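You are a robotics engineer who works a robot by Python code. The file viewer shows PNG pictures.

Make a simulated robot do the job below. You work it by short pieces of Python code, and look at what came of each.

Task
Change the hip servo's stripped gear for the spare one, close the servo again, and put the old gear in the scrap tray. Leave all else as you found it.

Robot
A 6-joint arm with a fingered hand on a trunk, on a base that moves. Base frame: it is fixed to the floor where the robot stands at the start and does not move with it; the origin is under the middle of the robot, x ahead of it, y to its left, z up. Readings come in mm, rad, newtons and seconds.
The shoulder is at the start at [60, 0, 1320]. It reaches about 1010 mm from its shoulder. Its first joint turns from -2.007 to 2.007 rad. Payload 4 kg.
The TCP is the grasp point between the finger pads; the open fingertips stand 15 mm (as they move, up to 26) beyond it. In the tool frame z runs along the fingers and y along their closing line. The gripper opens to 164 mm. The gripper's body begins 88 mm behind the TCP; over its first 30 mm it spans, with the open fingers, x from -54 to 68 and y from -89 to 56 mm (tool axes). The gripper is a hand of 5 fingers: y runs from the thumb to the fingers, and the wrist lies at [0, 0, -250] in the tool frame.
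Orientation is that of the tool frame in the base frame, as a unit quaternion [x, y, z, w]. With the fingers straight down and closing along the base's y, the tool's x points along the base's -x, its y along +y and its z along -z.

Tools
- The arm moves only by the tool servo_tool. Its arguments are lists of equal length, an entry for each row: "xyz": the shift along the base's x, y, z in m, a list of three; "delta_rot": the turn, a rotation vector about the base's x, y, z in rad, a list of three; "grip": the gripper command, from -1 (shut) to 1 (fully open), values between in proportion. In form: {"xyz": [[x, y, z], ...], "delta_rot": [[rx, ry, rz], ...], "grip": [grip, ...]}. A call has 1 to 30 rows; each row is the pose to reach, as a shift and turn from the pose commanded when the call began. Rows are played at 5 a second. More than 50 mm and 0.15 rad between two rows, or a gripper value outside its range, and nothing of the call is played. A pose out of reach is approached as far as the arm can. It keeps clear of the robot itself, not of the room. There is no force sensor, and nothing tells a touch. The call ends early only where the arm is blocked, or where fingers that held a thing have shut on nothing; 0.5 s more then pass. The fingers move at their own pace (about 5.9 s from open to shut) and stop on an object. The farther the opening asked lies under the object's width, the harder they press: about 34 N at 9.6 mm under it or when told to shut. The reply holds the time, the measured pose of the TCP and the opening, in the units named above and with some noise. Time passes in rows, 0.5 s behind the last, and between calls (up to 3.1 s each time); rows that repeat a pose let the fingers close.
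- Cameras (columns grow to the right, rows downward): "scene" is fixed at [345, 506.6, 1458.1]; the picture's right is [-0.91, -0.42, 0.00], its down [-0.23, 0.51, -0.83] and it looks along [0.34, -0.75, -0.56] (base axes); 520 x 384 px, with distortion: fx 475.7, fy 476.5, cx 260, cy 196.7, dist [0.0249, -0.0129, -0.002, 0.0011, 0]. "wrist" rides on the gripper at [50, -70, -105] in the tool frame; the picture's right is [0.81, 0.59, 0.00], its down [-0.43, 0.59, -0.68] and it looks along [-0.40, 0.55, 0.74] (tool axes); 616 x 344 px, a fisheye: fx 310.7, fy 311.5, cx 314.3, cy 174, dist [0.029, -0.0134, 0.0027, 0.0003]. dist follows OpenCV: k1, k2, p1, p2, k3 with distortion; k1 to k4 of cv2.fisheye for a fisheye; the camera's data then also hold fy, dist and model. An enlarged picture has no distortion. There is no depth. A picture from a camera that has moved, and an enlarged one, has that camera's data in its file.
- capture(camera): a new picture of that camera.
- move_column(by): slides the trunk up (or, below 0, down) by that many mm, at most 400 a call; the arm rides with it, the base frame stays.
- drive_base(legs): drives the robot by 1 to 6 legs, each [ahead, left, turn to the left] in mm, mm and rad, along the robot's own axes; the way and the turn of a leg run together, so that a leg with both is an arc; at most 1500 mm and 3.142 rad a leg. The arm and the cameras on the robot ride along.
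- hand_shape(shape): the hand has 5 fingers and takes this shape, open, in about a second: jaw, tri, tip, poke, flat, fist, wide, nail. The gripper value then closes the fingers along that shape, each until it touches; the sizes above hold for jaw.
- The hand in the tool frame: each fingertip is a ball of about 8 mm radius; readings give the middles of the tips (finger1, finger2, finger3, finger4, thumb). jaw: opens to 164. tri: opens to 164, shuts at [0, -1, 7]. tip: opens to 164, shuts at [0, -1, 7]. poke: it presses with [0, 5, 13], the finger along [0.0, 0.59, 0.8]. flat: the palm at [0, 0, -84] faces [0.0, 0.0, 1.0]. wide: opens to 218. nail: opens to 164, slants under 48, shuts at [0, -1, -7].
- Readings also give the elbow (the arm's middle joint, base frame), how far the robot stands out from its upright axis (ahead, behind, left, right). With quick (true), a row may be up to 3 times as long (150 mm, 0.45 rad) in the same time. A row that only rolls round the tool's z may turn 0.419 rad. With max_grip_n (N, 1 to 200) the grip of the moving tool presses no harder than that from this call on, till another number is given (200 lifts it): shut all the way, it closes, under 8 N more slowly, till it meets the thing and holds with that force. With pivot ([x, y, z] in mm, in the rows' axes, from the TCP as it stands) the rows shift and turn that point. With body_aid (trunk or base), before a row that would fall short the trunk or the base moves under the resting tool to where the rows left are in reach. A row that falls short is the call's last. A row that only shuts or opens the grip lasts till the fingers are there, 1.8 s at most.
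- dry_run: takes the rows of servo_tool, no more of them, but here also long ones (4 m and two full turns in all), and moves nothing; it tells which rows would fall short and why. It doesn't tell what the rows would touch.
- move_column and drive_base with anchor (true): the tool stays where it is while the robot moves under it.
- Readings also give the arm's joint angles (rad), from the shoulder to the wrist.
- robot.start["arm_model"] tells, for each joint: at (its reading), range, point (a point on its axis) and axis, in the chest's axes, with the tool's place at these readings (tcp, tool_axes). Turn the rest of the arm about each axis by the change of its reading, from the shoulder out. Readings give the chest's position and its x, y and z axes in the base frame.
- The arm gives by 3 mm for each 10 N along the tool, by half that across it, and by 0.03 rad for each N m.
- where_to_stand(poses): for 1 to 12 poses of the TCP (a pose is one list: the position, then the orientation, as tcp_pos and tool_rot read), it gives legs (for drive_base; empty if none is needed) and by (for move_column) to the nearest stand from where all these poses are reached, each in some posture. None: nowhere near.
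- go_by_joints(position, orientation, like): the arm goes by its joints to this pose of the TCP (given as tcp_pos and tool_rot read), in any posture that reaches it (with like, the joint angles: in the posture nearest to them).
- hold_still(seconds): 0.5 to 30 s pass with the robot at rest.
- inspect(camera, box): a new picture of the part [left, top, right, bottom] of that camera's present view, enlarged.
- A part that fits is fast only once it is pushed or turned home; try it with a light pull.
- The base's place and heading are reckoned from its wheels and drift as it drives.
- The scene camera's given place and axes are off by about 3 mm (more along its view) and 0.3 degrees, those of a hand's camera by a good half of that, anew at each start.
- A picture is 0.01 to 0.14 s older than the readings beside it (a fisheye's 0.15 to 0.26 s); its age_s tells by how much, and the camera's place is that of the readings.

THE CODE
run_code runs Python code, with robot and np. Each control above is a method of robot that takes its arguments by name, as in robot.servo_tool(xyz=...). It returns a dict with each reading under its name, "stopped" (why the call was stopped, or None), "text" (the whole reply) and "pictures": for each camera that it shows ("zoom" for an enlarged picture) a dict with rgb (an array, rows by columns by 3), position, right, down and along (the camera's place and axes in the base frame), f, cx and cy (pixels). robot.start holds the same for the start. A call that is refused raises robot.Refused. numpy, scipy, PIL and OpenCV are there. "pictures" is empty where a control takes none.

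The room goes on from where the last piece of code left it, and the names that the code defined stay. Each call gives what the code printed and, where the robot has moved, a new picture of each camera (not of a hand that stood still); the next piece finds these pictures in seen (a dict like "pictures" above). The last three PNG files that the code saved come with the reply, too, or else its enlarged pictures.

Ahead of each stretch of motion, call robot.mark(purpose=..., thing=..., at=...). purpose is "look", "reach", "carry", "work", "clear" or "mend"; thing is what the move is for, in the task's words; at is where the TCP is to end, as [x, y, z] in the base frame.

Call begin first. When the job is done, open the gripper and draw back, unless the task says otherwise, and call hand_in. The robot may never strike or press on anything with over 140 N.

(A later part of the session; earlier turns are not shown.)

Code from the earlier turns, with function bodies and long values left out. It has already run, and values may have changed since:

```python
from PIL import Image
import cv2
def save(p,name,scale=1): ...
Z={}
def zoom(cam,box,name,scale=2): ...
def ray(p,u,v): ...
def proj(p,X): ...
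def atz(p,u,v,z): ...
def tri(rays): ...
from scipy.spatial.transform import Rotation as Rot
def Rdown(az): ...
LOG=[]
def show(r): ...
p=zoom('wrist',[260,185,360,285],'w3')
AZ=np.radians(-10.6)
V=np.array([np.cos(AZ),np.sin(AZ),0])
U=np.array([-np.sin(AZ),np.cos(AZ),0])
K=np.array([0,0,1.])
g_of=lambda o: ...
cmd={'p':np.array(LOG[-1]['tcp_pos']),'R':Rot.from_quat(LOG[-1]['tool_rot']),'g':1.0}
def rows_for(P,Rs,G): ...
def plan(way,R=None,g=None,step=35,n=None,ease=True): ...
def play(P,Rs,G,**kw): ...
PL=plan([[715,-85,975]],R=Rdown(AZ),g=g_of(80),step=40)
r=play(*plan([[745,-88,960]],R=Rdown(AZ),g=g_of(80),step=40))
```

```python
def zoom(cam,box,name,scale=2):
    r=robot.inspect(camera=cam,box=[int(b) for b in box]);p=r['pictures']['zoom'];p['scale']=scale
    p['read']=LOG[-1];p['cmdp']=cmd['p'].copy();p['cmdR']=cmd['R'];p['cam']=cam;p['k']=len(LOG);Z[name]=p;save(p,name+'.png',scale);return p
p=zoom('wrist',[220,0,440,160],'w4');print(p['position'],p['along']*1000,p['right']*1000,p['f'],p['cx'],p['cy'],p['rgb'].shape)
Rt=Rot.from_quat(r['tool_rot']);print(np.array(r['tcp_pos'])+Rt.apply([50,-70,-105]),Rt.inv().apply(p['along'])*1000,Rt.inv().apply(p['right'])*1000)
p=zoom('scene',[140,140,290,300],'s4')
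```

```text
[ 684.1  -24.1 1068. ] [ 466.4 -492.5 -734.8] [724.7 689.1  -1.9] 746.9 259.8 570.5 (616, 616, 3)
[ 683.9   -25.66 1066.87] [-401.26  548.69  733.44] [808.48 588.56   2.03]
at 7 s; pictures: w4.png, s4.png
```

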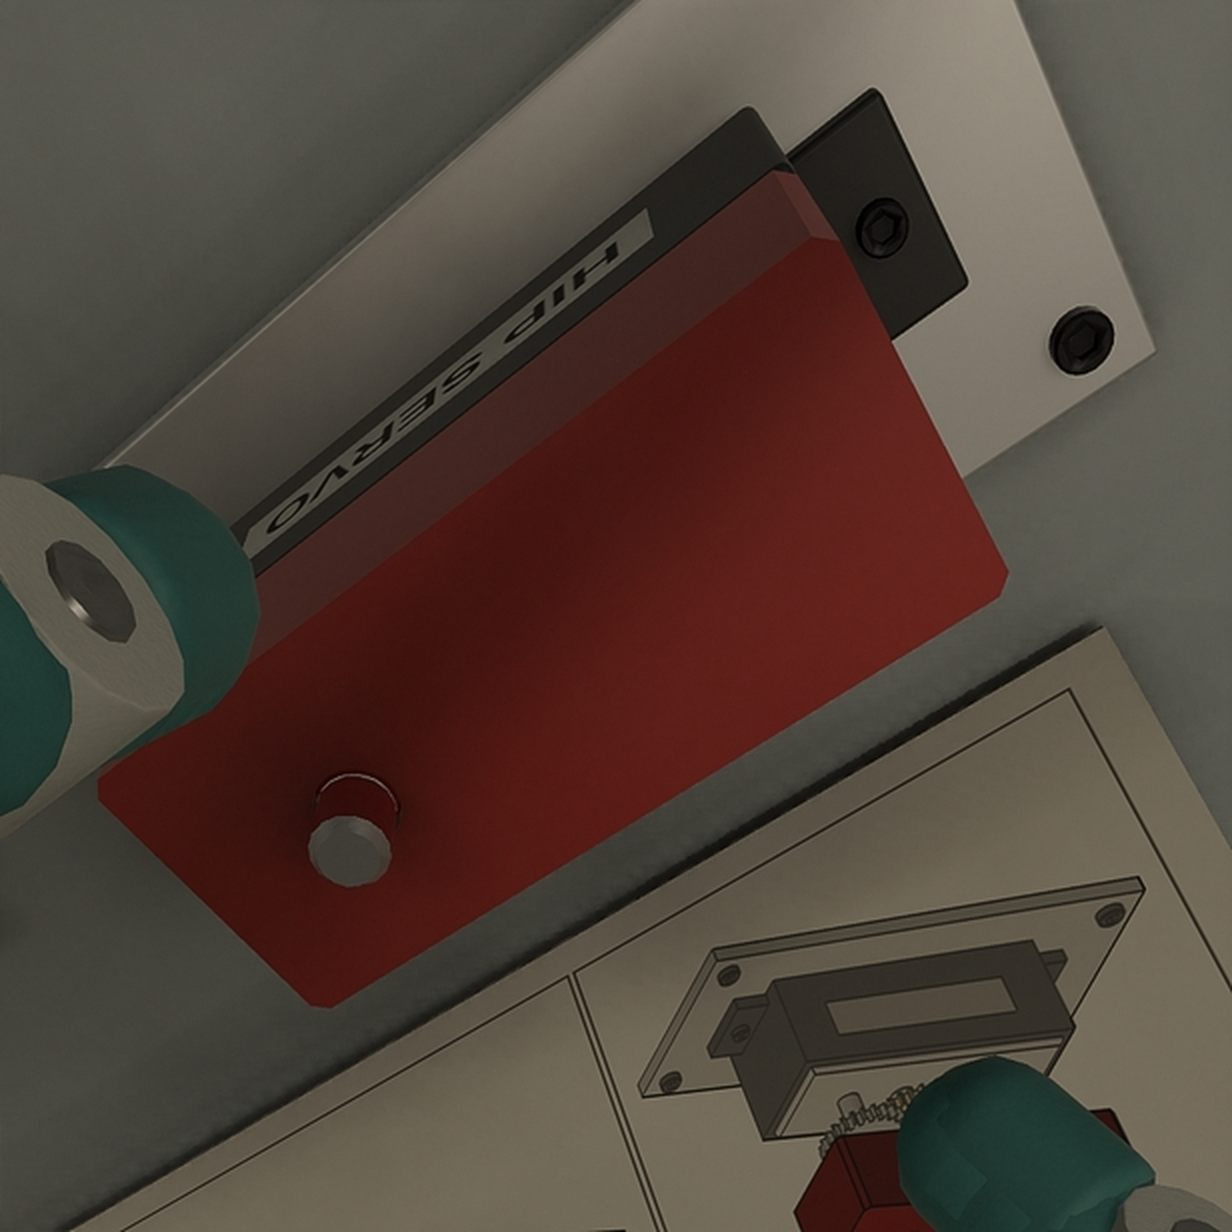

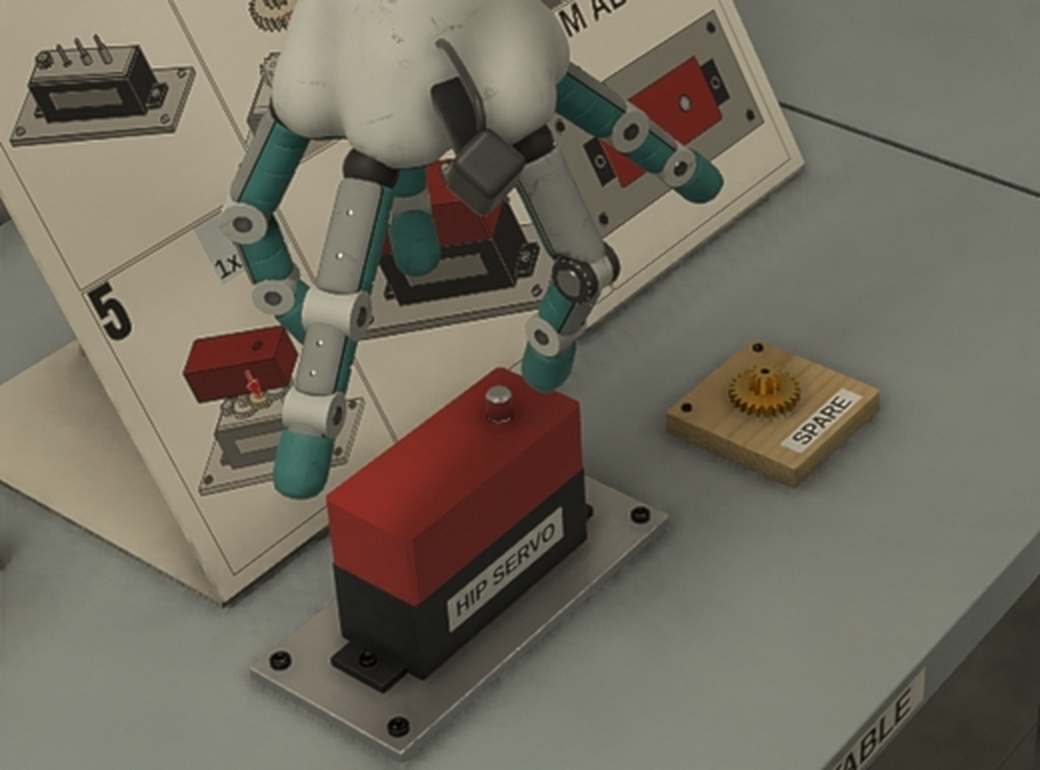

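```python
cs=[(811,237),(838,240),(1008,572),(1001,595),(332,1008),(311,1004),(99,797),(100,776)]
for z in (894,897,900):
    C=np.array([atz(Z['w4'],*c,z) for c in cs]);c=C.mean(0)
    print(z,c,'\n',np.c_[(C-c)@U,(C-c)@V].T,atz(Z['w4'],349,852,z+11))
print(tri([ray(Z['w4'],654,238),ray(Z['w3'],932,822)]),tri([ray(Z['w4'],647,208),ray(Z['w3'],925,726)]),tri([ray(Z['w4'],311,1004),ray(Z['w3'],342,846)]))
```

```text
894 [742.9  -84.86 894.  ] 
 [[ 51.87  53.97  54.18  52.4  -52.19 -54.2  -54.2  -51.84]
 [-23.12 -21.27  20.82  22.91  23.37  21.02 -20.83 -22.89]] [ 737.76 -112.26  905.  ]
897 [741.89 -83.81 897.  ] 
 [[ 50.98  53.04  53.25  51.5  -51.29 -53.26 -53.27 -50.94]
 [-22.72 -20.91  20.46  22.51  22.97  20.65 -20.47 -22.49]] [ 736.77 -110.63  908.  ]
900 [740.87 -82.77 900.  ] 
 [[ 50.08  52.11  52.32  50.59 -50.39 -52.33 -52.33 -50.05]
 [-22.32 -20.54  20.1   22.12  22.56  20.29 -20.11 -22.1 ]] [ 735.78 -109.01  911.  ]
(array([728.04, -45.25, 859.55]), [np.float64(3.2433647991731394), np.float64(3.243364799173414)]) (array([728.09, -45.11, 843.87]), [np.float64(3.383113406639361), np.float64(3.3831134066394064)]) (array([ 753.89, -139.09,  901.19]), [np.float64(3.1277846165236407), np.float64(3.127784616523679)])
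at 7 s; pictures: none, as the robot has not moved
```

```python
from scipy.optimize import least_squares
from scipy.ndimage import map_coordinates, gaussian_filter
def Rcam(p):
    M=np.c_[p['right'],p['down'],p['along']];u,s,vt=np.linalg.svd(M);return u@vt
def proj1(p,X):
    d=(np.asarray(X,float)-np.array(p['position']))@Rcam(p)
    return np.stack([p['cx']+p['f']*d[...,0]/d[...,2],p['cy']+p['f']*d[...,1]/d[...,2]],-1)
def edge_fit(p,model,x0,widths=(8,4,2.5,2.5),thr=1.5,name=None,prior=None,sig=0.8):
    # model(x)-> (points Nx3, tangents Nx3) in base frame of picture p
    im=gaussian_filter(np.asarray(p['rgb'],float),(sig,sig,0));H,W=im.shape[:2];x=np.array(x0,float)
    for w in widths:
        P,T=model(x);a=proj1(p,P);t=proj1(p,P+0.05*T)-a;t/=np.linalg.norm(t,axis=1)[:,None];n=np.c_[-t[:,1],t[:,0]]
        s=np.arange(-w-1,w+1.01,0.25);q=a[:,None]+s[None,:,None]*n[:,None]
        pr=np.stack([map_coordinates(im[...,c],[q[...,1],q[...,0]],order=3,mode='nearest') for c in range(3)],-1)
        g=np.linalg.norm(pr[:,4:]-pr[:,:-4],axis=2);ss=s[2:-2];i=g.argmax(1);N=np.arange(len(i))
        ok=(g.max(1)>thr)&(i>0)&(i<len(ss)-1)&(a[:,0]>3)&(a[:,0]<W-4)&(a[:,1]>3)&(a[:,1]<H-4)
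        teal=((pr[...,1]>1.35*pr[...,0]+3)).any(1);ok&=~teal
        i=np.clip(i,1,len(ss)-2);d=(g[N,i-1]-g[N,i+1])/(2*(g[N,i-1]-2*g[N,i]+g[N,i+1])-1e-9)
        e=a+(ss[i]+0.25*np.clip(d,-1,1))[:,None]*n
        f=lambda x:np.r_[((proj1(p,model(x)[0])-e)*n).sum(1)[ok],prior(x) if prior else []]
        sol=least_squares(f,x,loss='cauchy',f_scale=max(0.4,w/8),x_scale='jac');x=sol.x
    res=f(x)
    if name:
        k=2;o=np.array(Image.fromarray(np.asarray(p['rgb']).astype('uint8')).resize((W*k,H*k),Image.LANCZOS))
        for b,okk in zip(proj1(p,model(x)[0]),ok):
            cv2.circle(o,(int(round(((b[0]+.5)*k-.5)*8)),int(round(((b[1]+.5)*k-.5)*8))),10,(0,255,0) if okk else (0,100,255),-1,cv2.LINE_AA,3)
        Image.fromarray(o).save(name+'.png')
    return x,float(np.median(abs(res))),int(ok.sum())
def seg(a,b,d=2.0,m=0.7):
    a=np.array(a,float);b=np.array(b,float);L=np.linalg.norm(b-a);t=(b-a)/L
    s=np.linspace(m,L-m,max(2,int(L/d)));return a+s[:,None]*t,np.tile(t,(len(s),1))
def circ(c,r,a0=0,a1=360,n=36):
    a=np.radians(np.linspace(a0,a1,n,endpoint=(a1-a0<360)));return np.array(c)+r*np.c_[np.cos(a),np.sin(a),0*a],np.c_[-np.sin(a),np.cos(a),0*a]
def cat(L): return np.vstack([l[0] for l in L]),np.vstack([l[1] for l in L])
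def place(PT,x):
    # object frame: x=V, y=U ; x=[pos3, rx, ry, yaw(deg, rel. to AZ)]
    R=Rot.from_rotvec(np.radians([x[3],x[4],0]))*Rot.from_rotvec([0,0,AZ+np.radians(x[5])]);return R.apply(PT[0])+np.array(x[:3]),R.apply(PT[1])
def cover_top(a,b,c=2.1,z=0):
    pts=[(-b,a-c),(-b+c,a),(b-c,a),(b,a-c),(b,-a+c),(b-c,-a),(-b+c,-a),(-b,-a+c)]
    return cat([seg((*pts[i],z),(*pts[(i+1)%8],z)) for i in range(8)])
c0=np.mean([atz(Z['s0'],*a,897) for a in [(443,366),(712,146),(586,85),(307,298)]],0)
xs=edge_fit(Z['s0'],lambda x:place(cover_top(x[3],x[4]),[x[0],x[1],897,0,0,x[2]]),[c0[0],c0[1],0,53,22.5],name='a',thr=0.8);print(xs)
a_,b_=xs[0][3:]
print(edge_fit(Z['w4'],lambda x:place(cover_top(a_,x[4]),[x[0],x[1],x[3],0,0,x[2]]),[741.9,-83.8,0,897,22.6],thr=0.8))
print(edge_fit(Z['w4'],lambda x:place(cover_top(a_,x[6]),x),[741.9,-83.8,897,0,0,0,22.6],name='b',thr=0.8))
```

```text
Traceback (most recent call last):
  File "code12", line 43, in <module>
    xs=edge_fit(Z['s0'],lambda x:place(cover_top(x[3],x[4]),[x[0],x[1],897,0,0,x[2]]),[c0[0],c0[1],0,53,22.5],name='a',thr=0.8);print(xs)
  File "code12", line 22, in edge_fit
    sol=least_squares(f,x,loss='cauchy',f_scale=max(0.4,w/8),x_scale='jac');x=sol.x
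  File "code12", line 21, in <lambda>
    f=lambda x:np.r_[((proj1(p,model(x)[0])-e)*n).sum(1)[ok],prior(x) if prior else []]
                       ~~~~~~~~~~~~~~~~~~~~^~
ValueError: operands could not be broadcast together with shapes (68,2) (148,2)
at 7 s; pictures: none, as the robot has not moved
```

```python
def seg(a,b,n=20,m=0.7):
    a=np.array(a,float);b=np.array(b,float);L=np.linalg.norm(b-a);t=(b-a)/L
    s=np.linspace(m,L-m,n);return a+s[:,None]*t,np.tile(t,(len(s),1))
def cover_top(a,b,c=2.1,z=0):
    pts=[(-b,a-c),(-b+c,a),(b-c,a),(b,a-c),(b,-a+c),(b-c,-a),(-b+c,-a),(-b,-a+c)]
    return cat([seg((*pts[i],z),(*pts[(i+1)%8],z),[2,25,2,50][i%4]) for i in range(8)])
xs=edge_fit(Z['s0'],lambda x:place(cover_top(x[3],x[4]),[x[0],x[1],897,0,0,x[2]]),[c0[0],c0[1],0,53,22.5],name='a',thr=0.8);print(xs)
a_,b_=xs[0][3:]
print(edge_fit(Z['w4'],lambda x:place(cover_top(a_,x[4]),[x[0],x[1],x[3],0,0,x[2]]),[741.9,-83.8,0,897,22.6],thr=0.8))
print(edge_fit(Z['w4'],lambda x:place(cover_top(a_,x[6]),x),[741.9,-83.8,897,0,0,0,22.6],name='b',thr=0.8))
```

```text
(array([734.64, -82.85,  -0.29,  51.5 ,  21.89]), 0.038998895944110844, 157)
(array([739.81, -81.83,   0.18, 903.17,  21.83]), 0.048019943550287957, 149)
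(array([739.79, -81.83, 903.22,   0.07,   0.  ,   0.21,  21.82]), 0.04254045207040994, 149)
at 7 s; pictures: a.png, b.png
```

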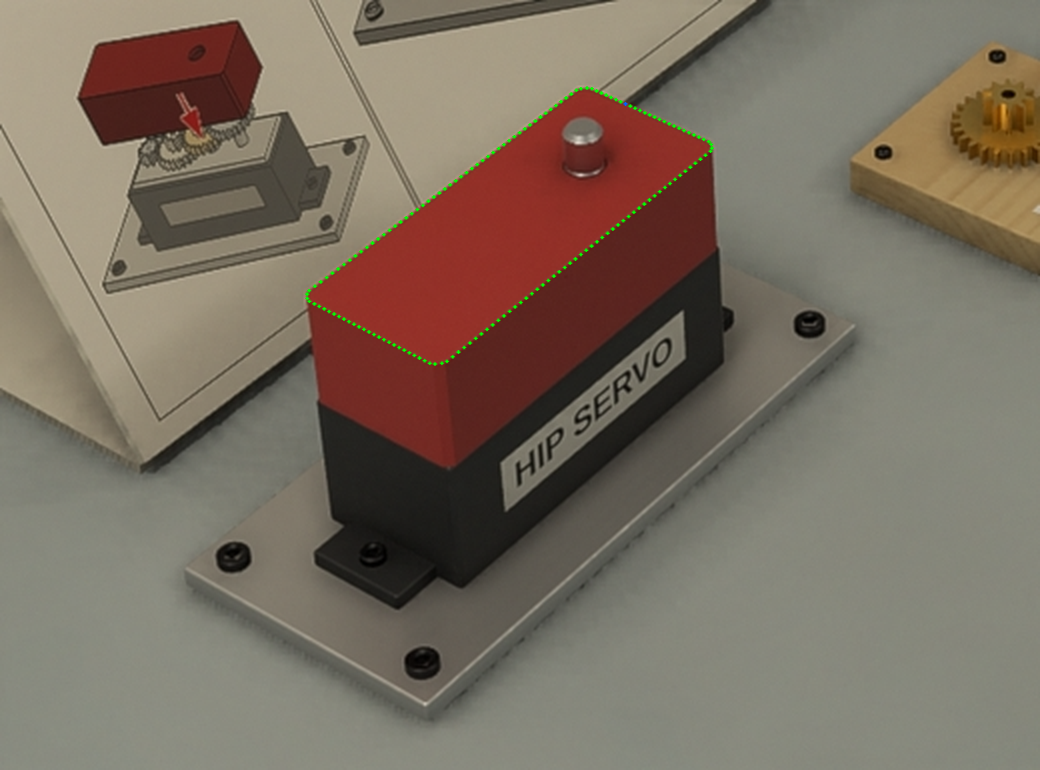

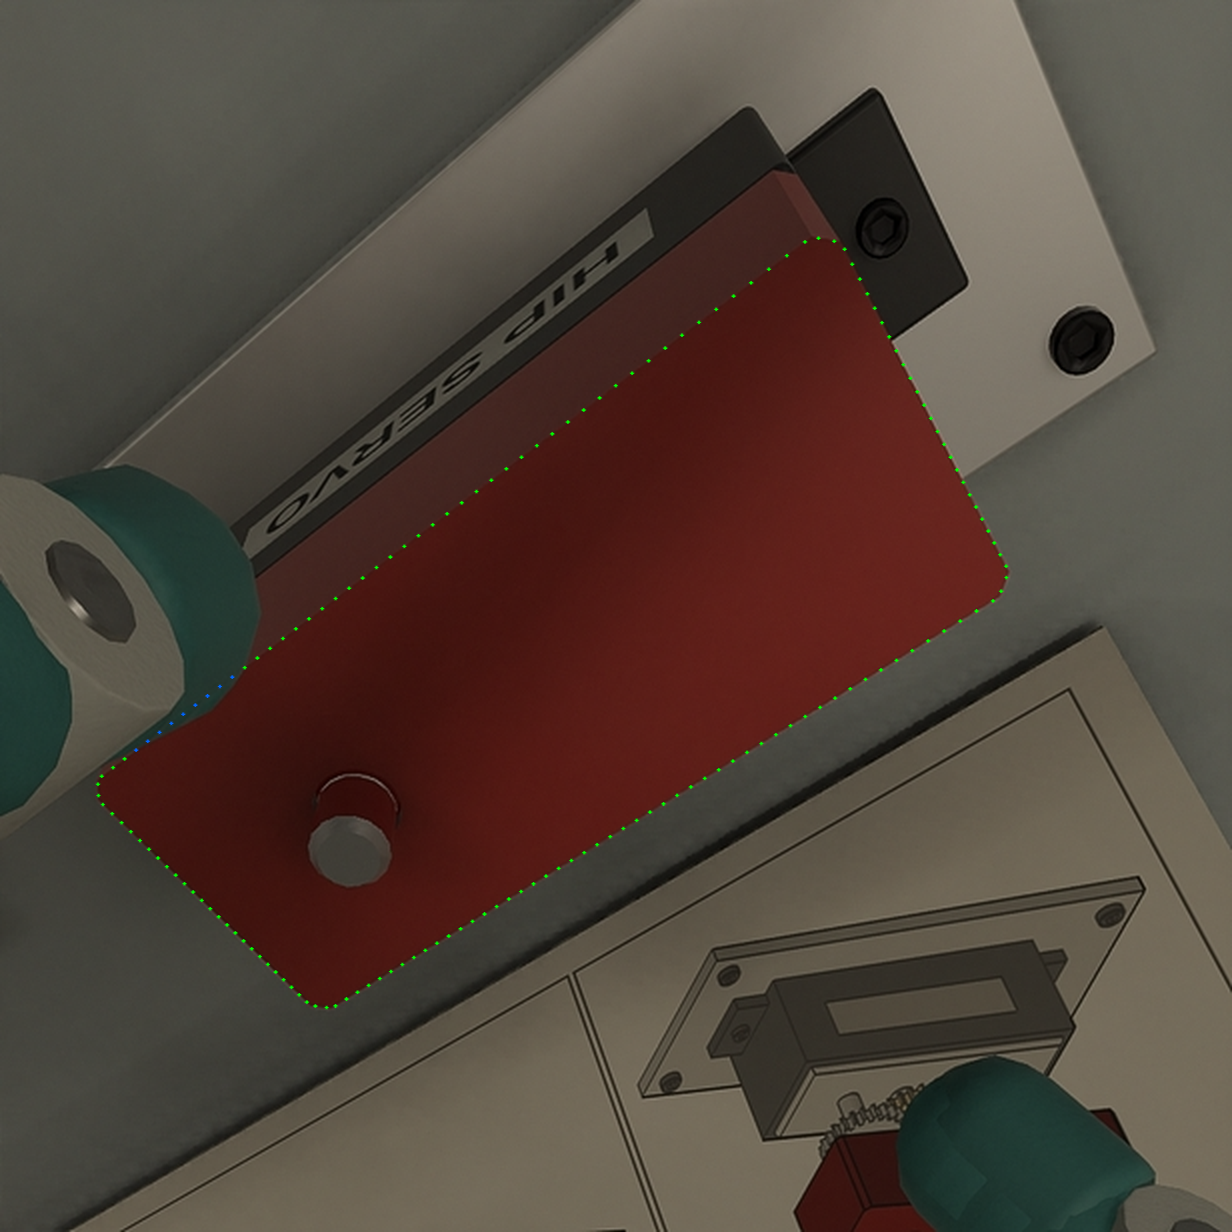

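```python
robot.mark(purpose='reach',thing="hip servo's cover",at=[743,-83,894])
r=play(*plan([[744.05,-84.7,891.8]],g=g_of(64),step=20))
p=zoom('wrist',[140,0,500,300],'w5');print(p['position'],p['f'],p['rgb'].shape)
p=zoom('scene',[150,190,260,300],'s5')
```

```text
t 8.4 stopped None tcp [741.1, -84.2, 893.2] rot [0.768, 0.64, 0.0, -0.001] open 63.4
 tips [[112.8, -36.5, -11.1], [23.9, 31.9, 6.1], [-23.0, 32.1, 7.2], [-113.0, -35.7, -11.1], [-1.1, -39.0, 7.8]] 
 joints [0.195, 0.881, 0.0, 1.927, -0.003, 0.333, -0.002] base [222.1, 1.6, 0.005] chest [224.5, 1.3, 1319.2]
 cmd [744.05 -84.7  891.8 ] err [-2.95  0.5   1.4 ] roterr mrad [1.54 1.28 3.69]
[682.9 -19.6 998.6] 420.4 (616, 616, 3)
at 8 s; pictures: scene, wrist, w5.png, s5.png
```

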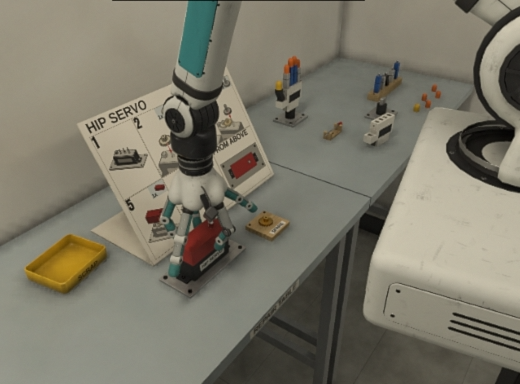

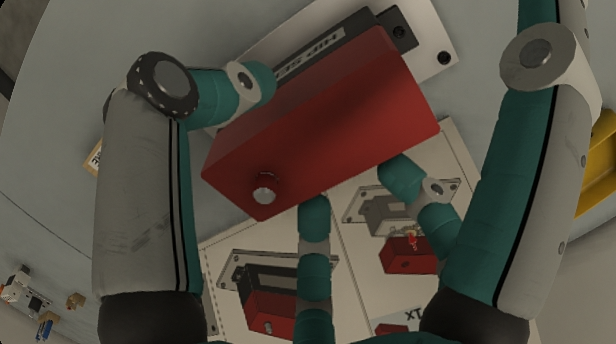

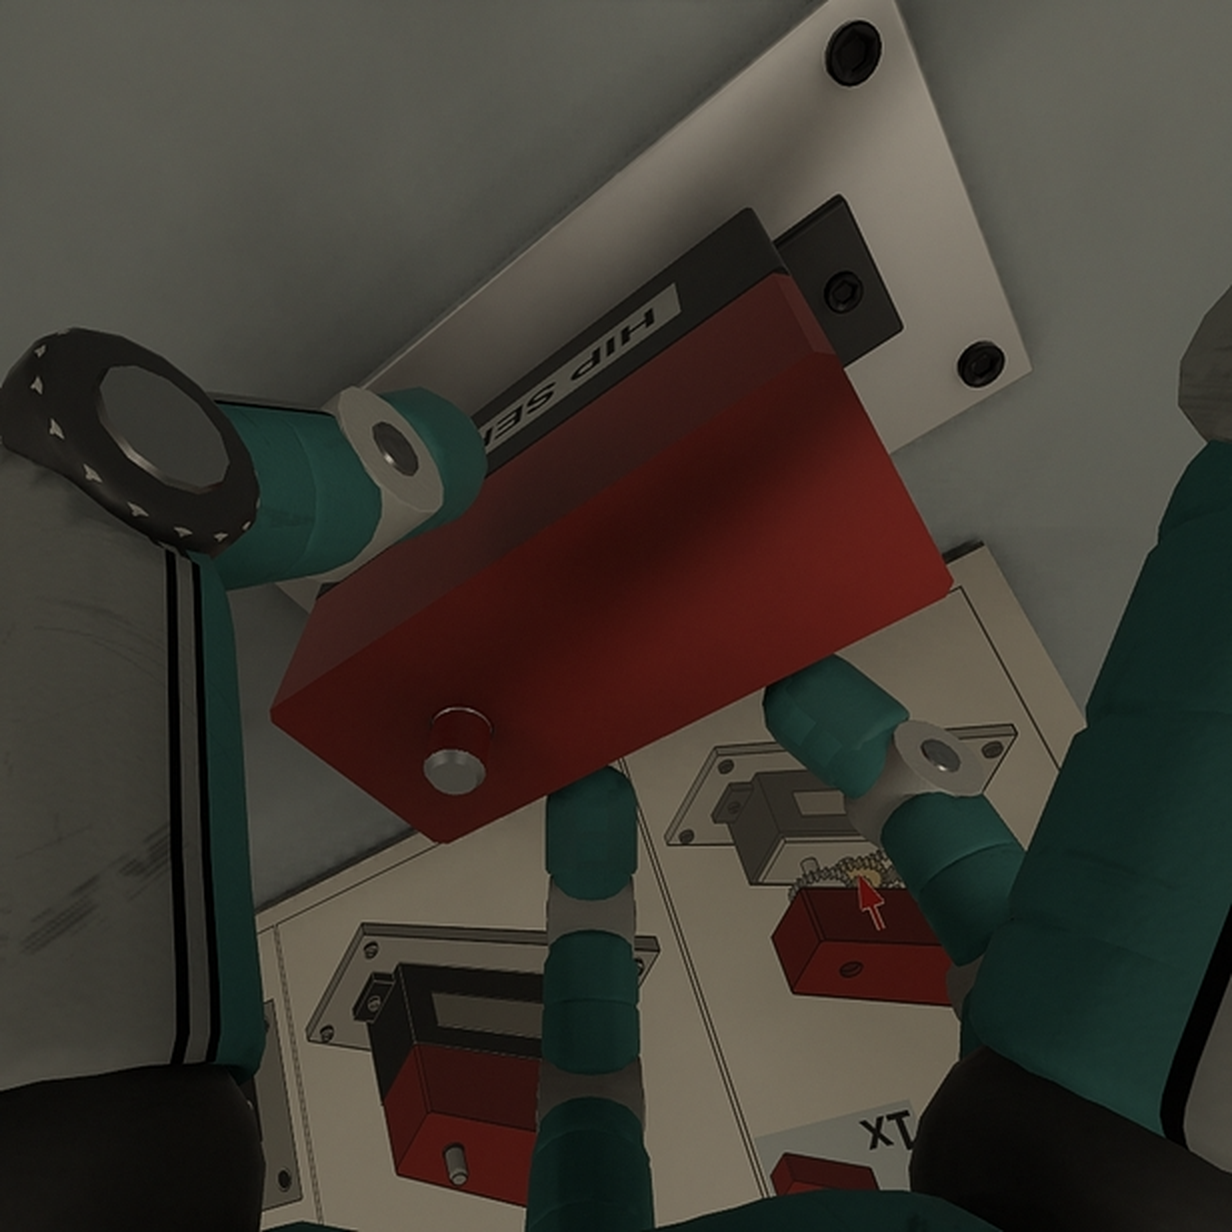

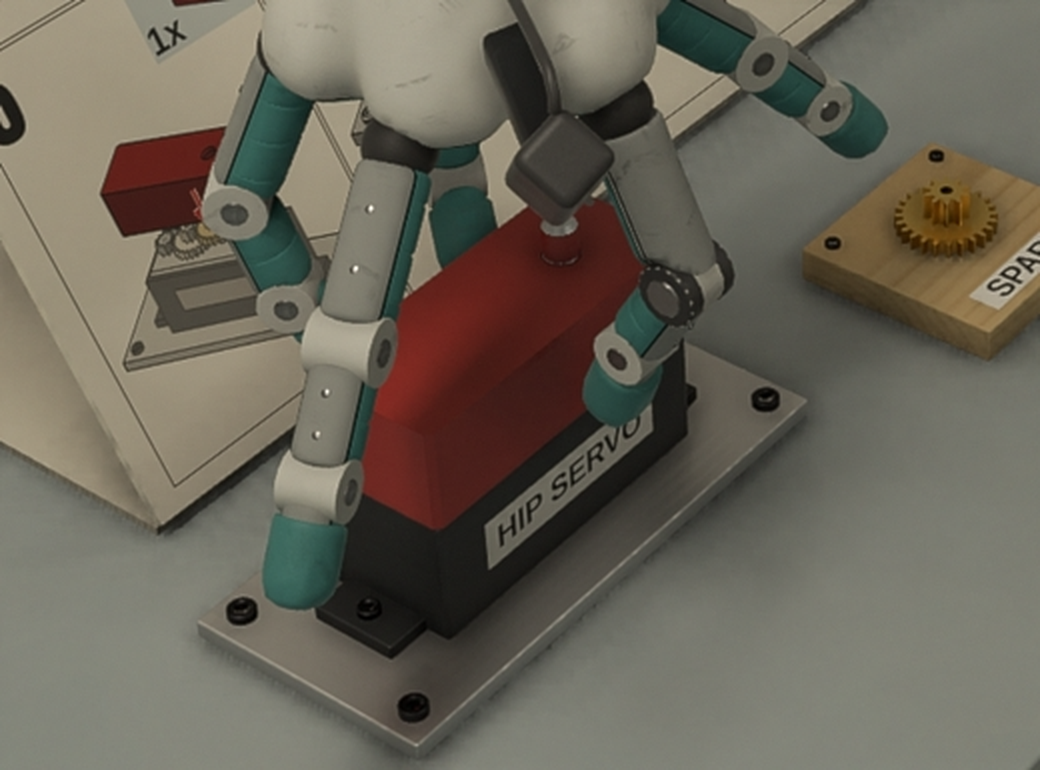

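```python
al=np.radians(42.57);az_=np.radians(36)
c_al=np.array([-np.sin(az_)*np.sin(al),np.cos(az_)*np.sin(al),np.cos(al)]);c_r=np.array([np.cos(az_),np.sin(az_),0]);c_d=np.cross(c_al,c_r)
MOUNT=np.array([50,-70,-105.])
def cf(p):
    q=dict(p);R=p['cmdR'];q.update(position=p['cmdp']+R.apply(MOUNT),right=R.apply(c_r),down=R.apply(c_d),along=R.apply(c_al));return q
vuz=lambda d:np.array([np.dot(d,V),np.dot(d,U),np.asarray(d)[...,2]]).T
def pnp(p,obj,px,x0):
    obj=np.array(obj,float)
    s=least_squares(lambda x:(proj(p,place((obj,obj),x)[0])-np.array(px)).ravel(),x0);return s.x,np.abs(s.fun).max()
a_,b_=51.5,21.83
COV=cover_top(a_,b_,2.0)
for nm in('w4','w5'):
    q=cf(Z[nm]);x=edge_fit(q,lambda x:place(COV,x),[741,-84,901,0,0,0],widths=(12,8,4,2.5,2.5),name='b',thr=0.8);print(x,vuz(x[0][:3]-q['cmdp']))
# overlay the fingertip balls
def draw_tips(nm,out):
    q=cf(Z[nm]);o=np.array(Image.open(nm+'.png'))
    for t in q['read']['fingertips']:
        c=q['cmdp']+q['cmdR'].apply(t);d=c-q['position'];d/=np.linalg.norm(d);e1=np.cross(d,K);e1/=np.linalg.norm(e1);e2=np.cross(d,e1)
        for a in np.linspace(0,6.28,40):
            b=proj(q,c+8*(np.cos(a)*e1+np.sin(a)*e2))
            if abs(b).max()<5000: cv2.circle(o,(int(b[0]),int(b[1])),1,(255,255,0),-1)
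    Image.fromarray(o).save(out)
draw_tips('w5','a.png')
```

```text
(array([740.9 , -83.37, 899.97,   0.22,   0.06,   0.04]), 0.04649657103128737, 149) [ -4.88   3.8  -60.03]
(array([739.11, -83.11, 901.28,  -0.35, -11.76,   0.53]), 0.19953702705223092, 117) [-5.15  0.66  9.48]
at 8 s; pictures: b.png, a.png
```

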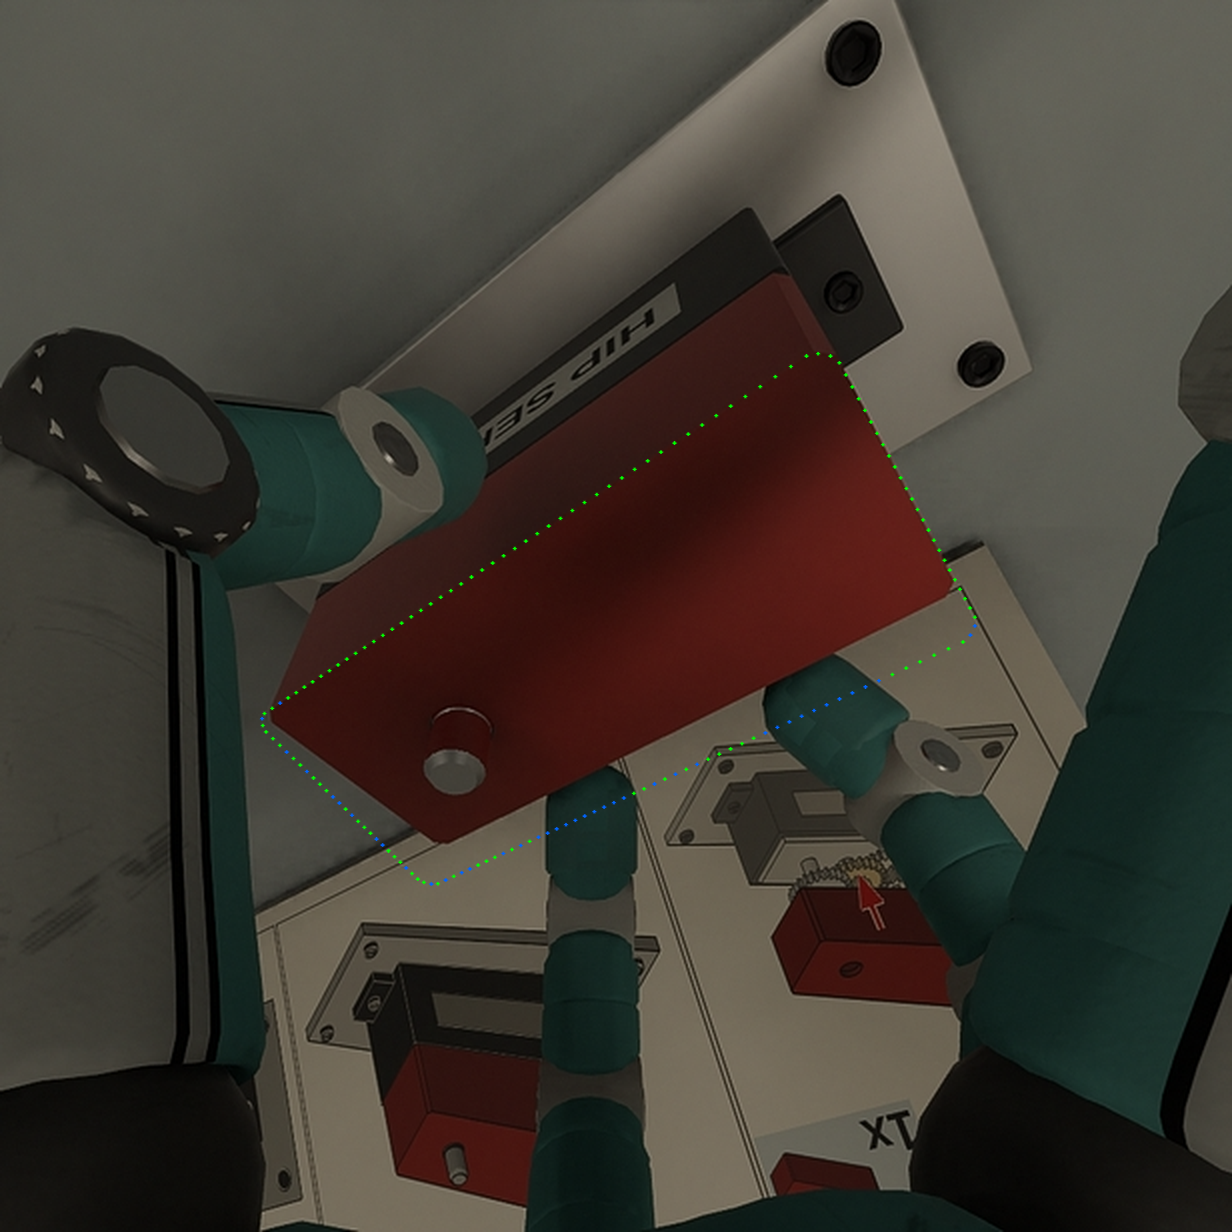

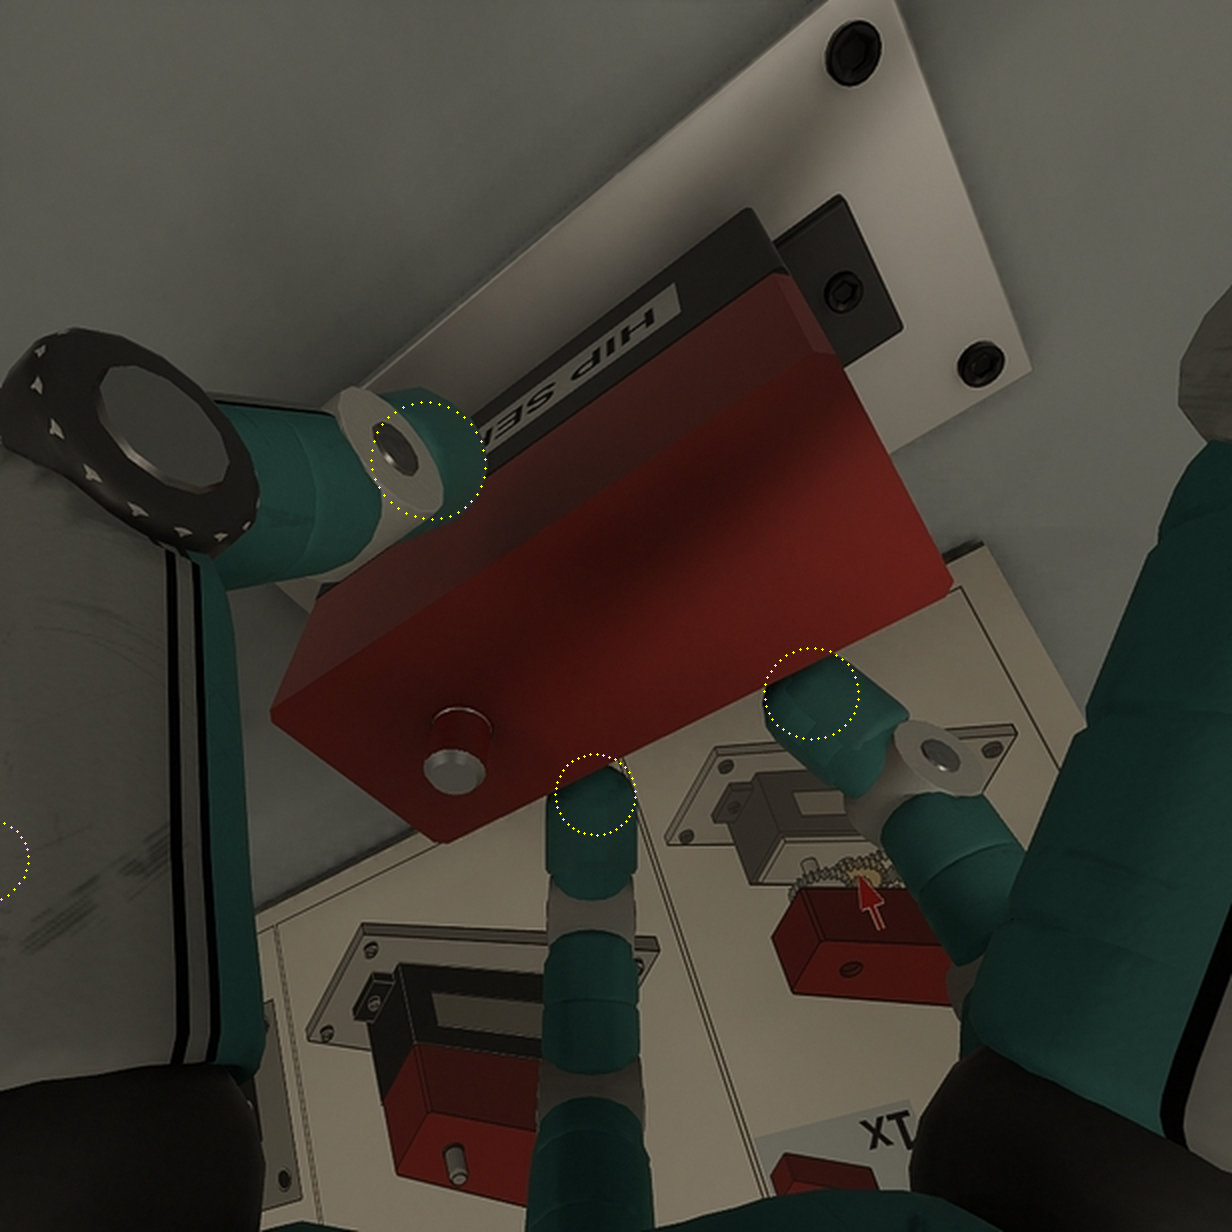

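```python
q=cf(Z['w5']);x=edge_fit(q,lambda x:place(COV,x),[740.9,-83.4,900,.2,0,0],widths=(4,3,2.5,2.5),thr=0.8);print(x,vuz(x[0][:3]-q['cmdp']))
print(pnp(q,[(-b_,a_-2,0),(-b_+2,a_,0),(b_-2,a_,0),(b_,a_-2,0),(b_,-a_+2,0),(b_-2,-a_,0),(-b_+2,-a_,0),(-b_,-a_+2,0)],[(810,349),(836,354),(953,582),(946,596),(446,841),(435,843),(271,721),(273,708)],[740.9,-83.4,900,.2,0,0]))
```

```text
(array([741.06, -83.48, 899.23,   1.65,   2.62,   0.17]), 0.7317707285469814, 99) [-3.17  0.65  7.43]
(array([740.89, -83.4 , 893.59,   0.38,  -0.69,   0.23]), np.float64(2.692464102272936))
at 8 s; pictures: none, as the robot has not moved
```

```python
p=zoom('wrist',[180,0,470,240],'w5');print(p['position'],p['age_s'])
q=cf(Z['w5']);x=edge_fit(q,lambda x:place(COV,x),[740.9,-83.4,900,.2,0,0],widths=(8,4,2.5,2.5),thr=0.8,name='b');print(x,vuz(x[0][:3]-q['cmdp']))
draw_tips('w5','a.png')
```

```text
[682.9 -19.6 998.6] 0.241
(array([740.03, -83.3 , 900.54,   1.84,   1.12,   0.18]), 0.8469928318883044, 103) [-4.21  0.64  8.74]
at 8 s; pictures: w5.png, b.png, a.png
```

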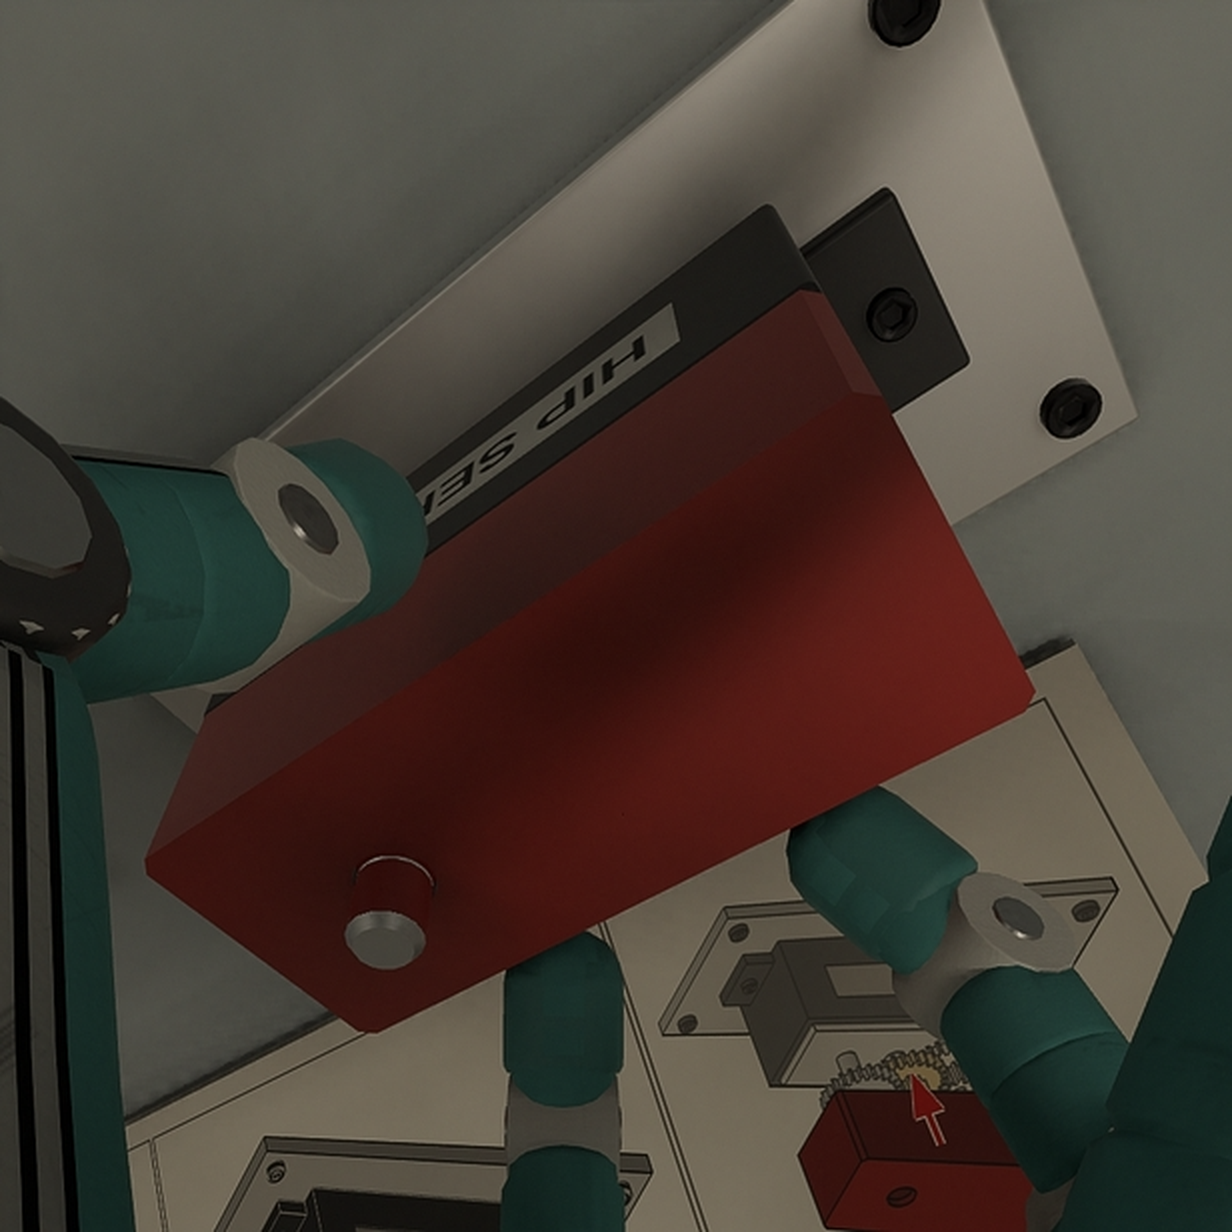

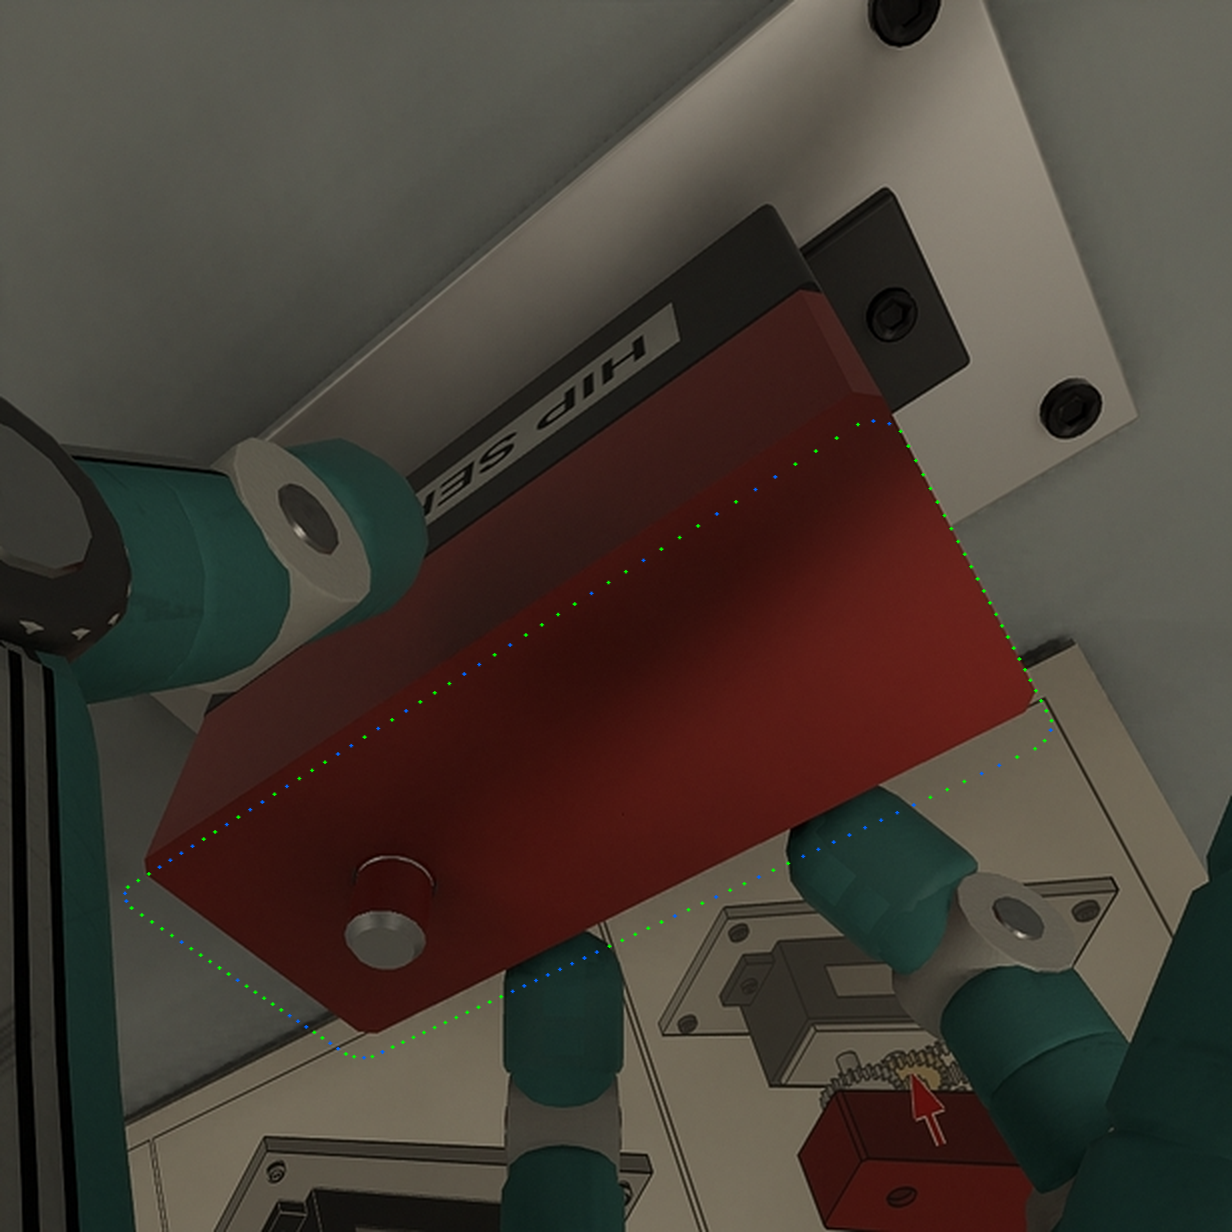

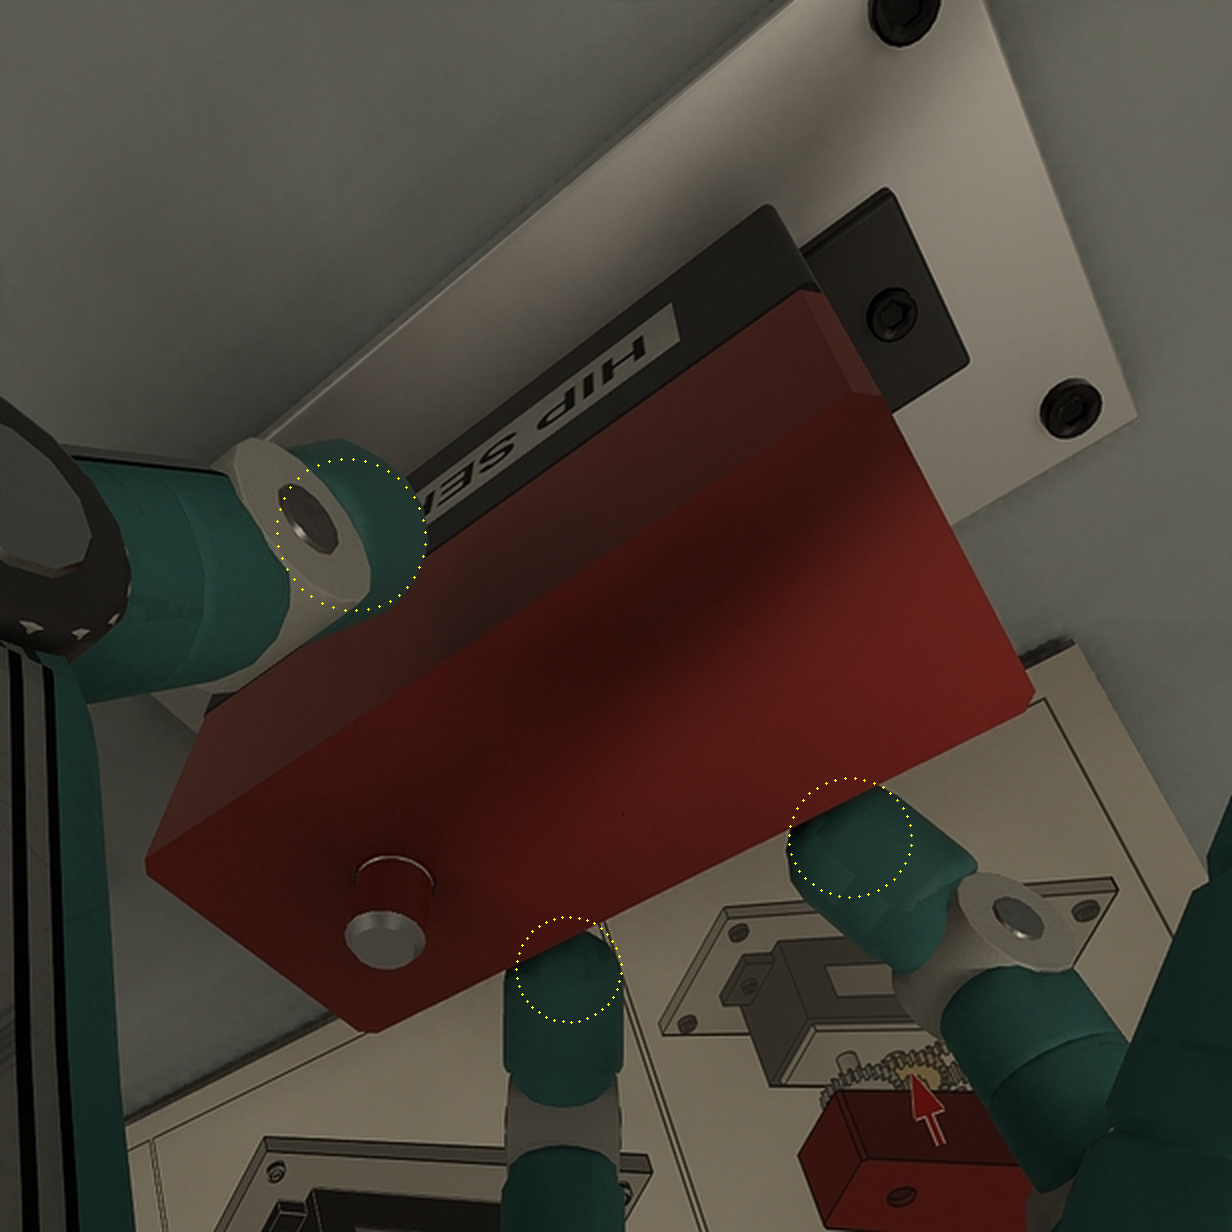

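```python
def grip(g,n=1,**kw):
    return play([cmd['p']]*n,[cmd['R']]*n,[g]*n,**kw)
r=grip(-1,max_grip_n=25)
p=zoom('wrist',[180,0,470,240],'w6')
q=cf(Z['w6']);x=edge_fit(q,lambda x:place(COV,x),[740.9,-83.4,900,.2,0,0],widths=(8,4,2.5,2.5),thr=0.8,name='b');print(x,vuz(x[0][:3]-q['cmdp']))
print(r['text'])
```

```text
t 10.1 stopped None tcp [741.1, -84.2, 893.1] rot [0.768, 0.64, 0.0, -0.001] open 46.1
 tips [[99.5, -32.6, -1.2], [17.8, 26.3, 6.3], [-17.4, 27.1, 6.1], [-99.5, -33.4, -0.8], [0.0, -27.3, 5.7]] 
 joints [0.194, 0.881, 0.0, 1.927, -0.005, 0.332, 0.002] base [222.1, 1.6, 0.005] chest [224.6, 1.3, 1319.1]
 cmd [744.05 -84.7  891.8 ] err [-2.95  0.5   1.3 ] roterr mrad [1.54 1.28 3.69]
(array([742.26, -83.7 , 900.35,   0.33,  -0.03,   0.07]), 0.04736137525505357, 131) [-1.94  0.65  8.55]
time_s: 10.1
tcp_pos: [741.1, -84.2, 893.1]
tool_rot: [0.768, 0.64, 0.0, -0.001]
opening: 46.1
shape: tri
fingertips: [[99.5, -32.6, -1.2], [17.8, 26.3, 6.3], [-17.4, 27.1, 6.1], [-99.5, -33.4, -0.8], [0.0, -27.3, 5.7]]
joint angles: [0.194, 0.881, 0.0, 1.927, -0.005, 0.332, 0.002]
elbow: [573.2, -53.5, 1515.6]
joints allow a turn about the tool's z of: [2.967, -2.967]
trunk travel left (down, up): [-848.0, 142.0]
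robot x, y, heading: [222.1, 1.6, 0.005]
stands out: [589.0, 315.0, 308.0, 308.0]
chest position: [224.6, 1.3, 1319.1]
chest axes: [[1.0, 0.0087, -0.0019], [-0.0087, 1.0, -0.0004], [0.0019, 0.0004, 1.0]]
at 10 s; pictures: scene, wrist, w6.png, b.png
```

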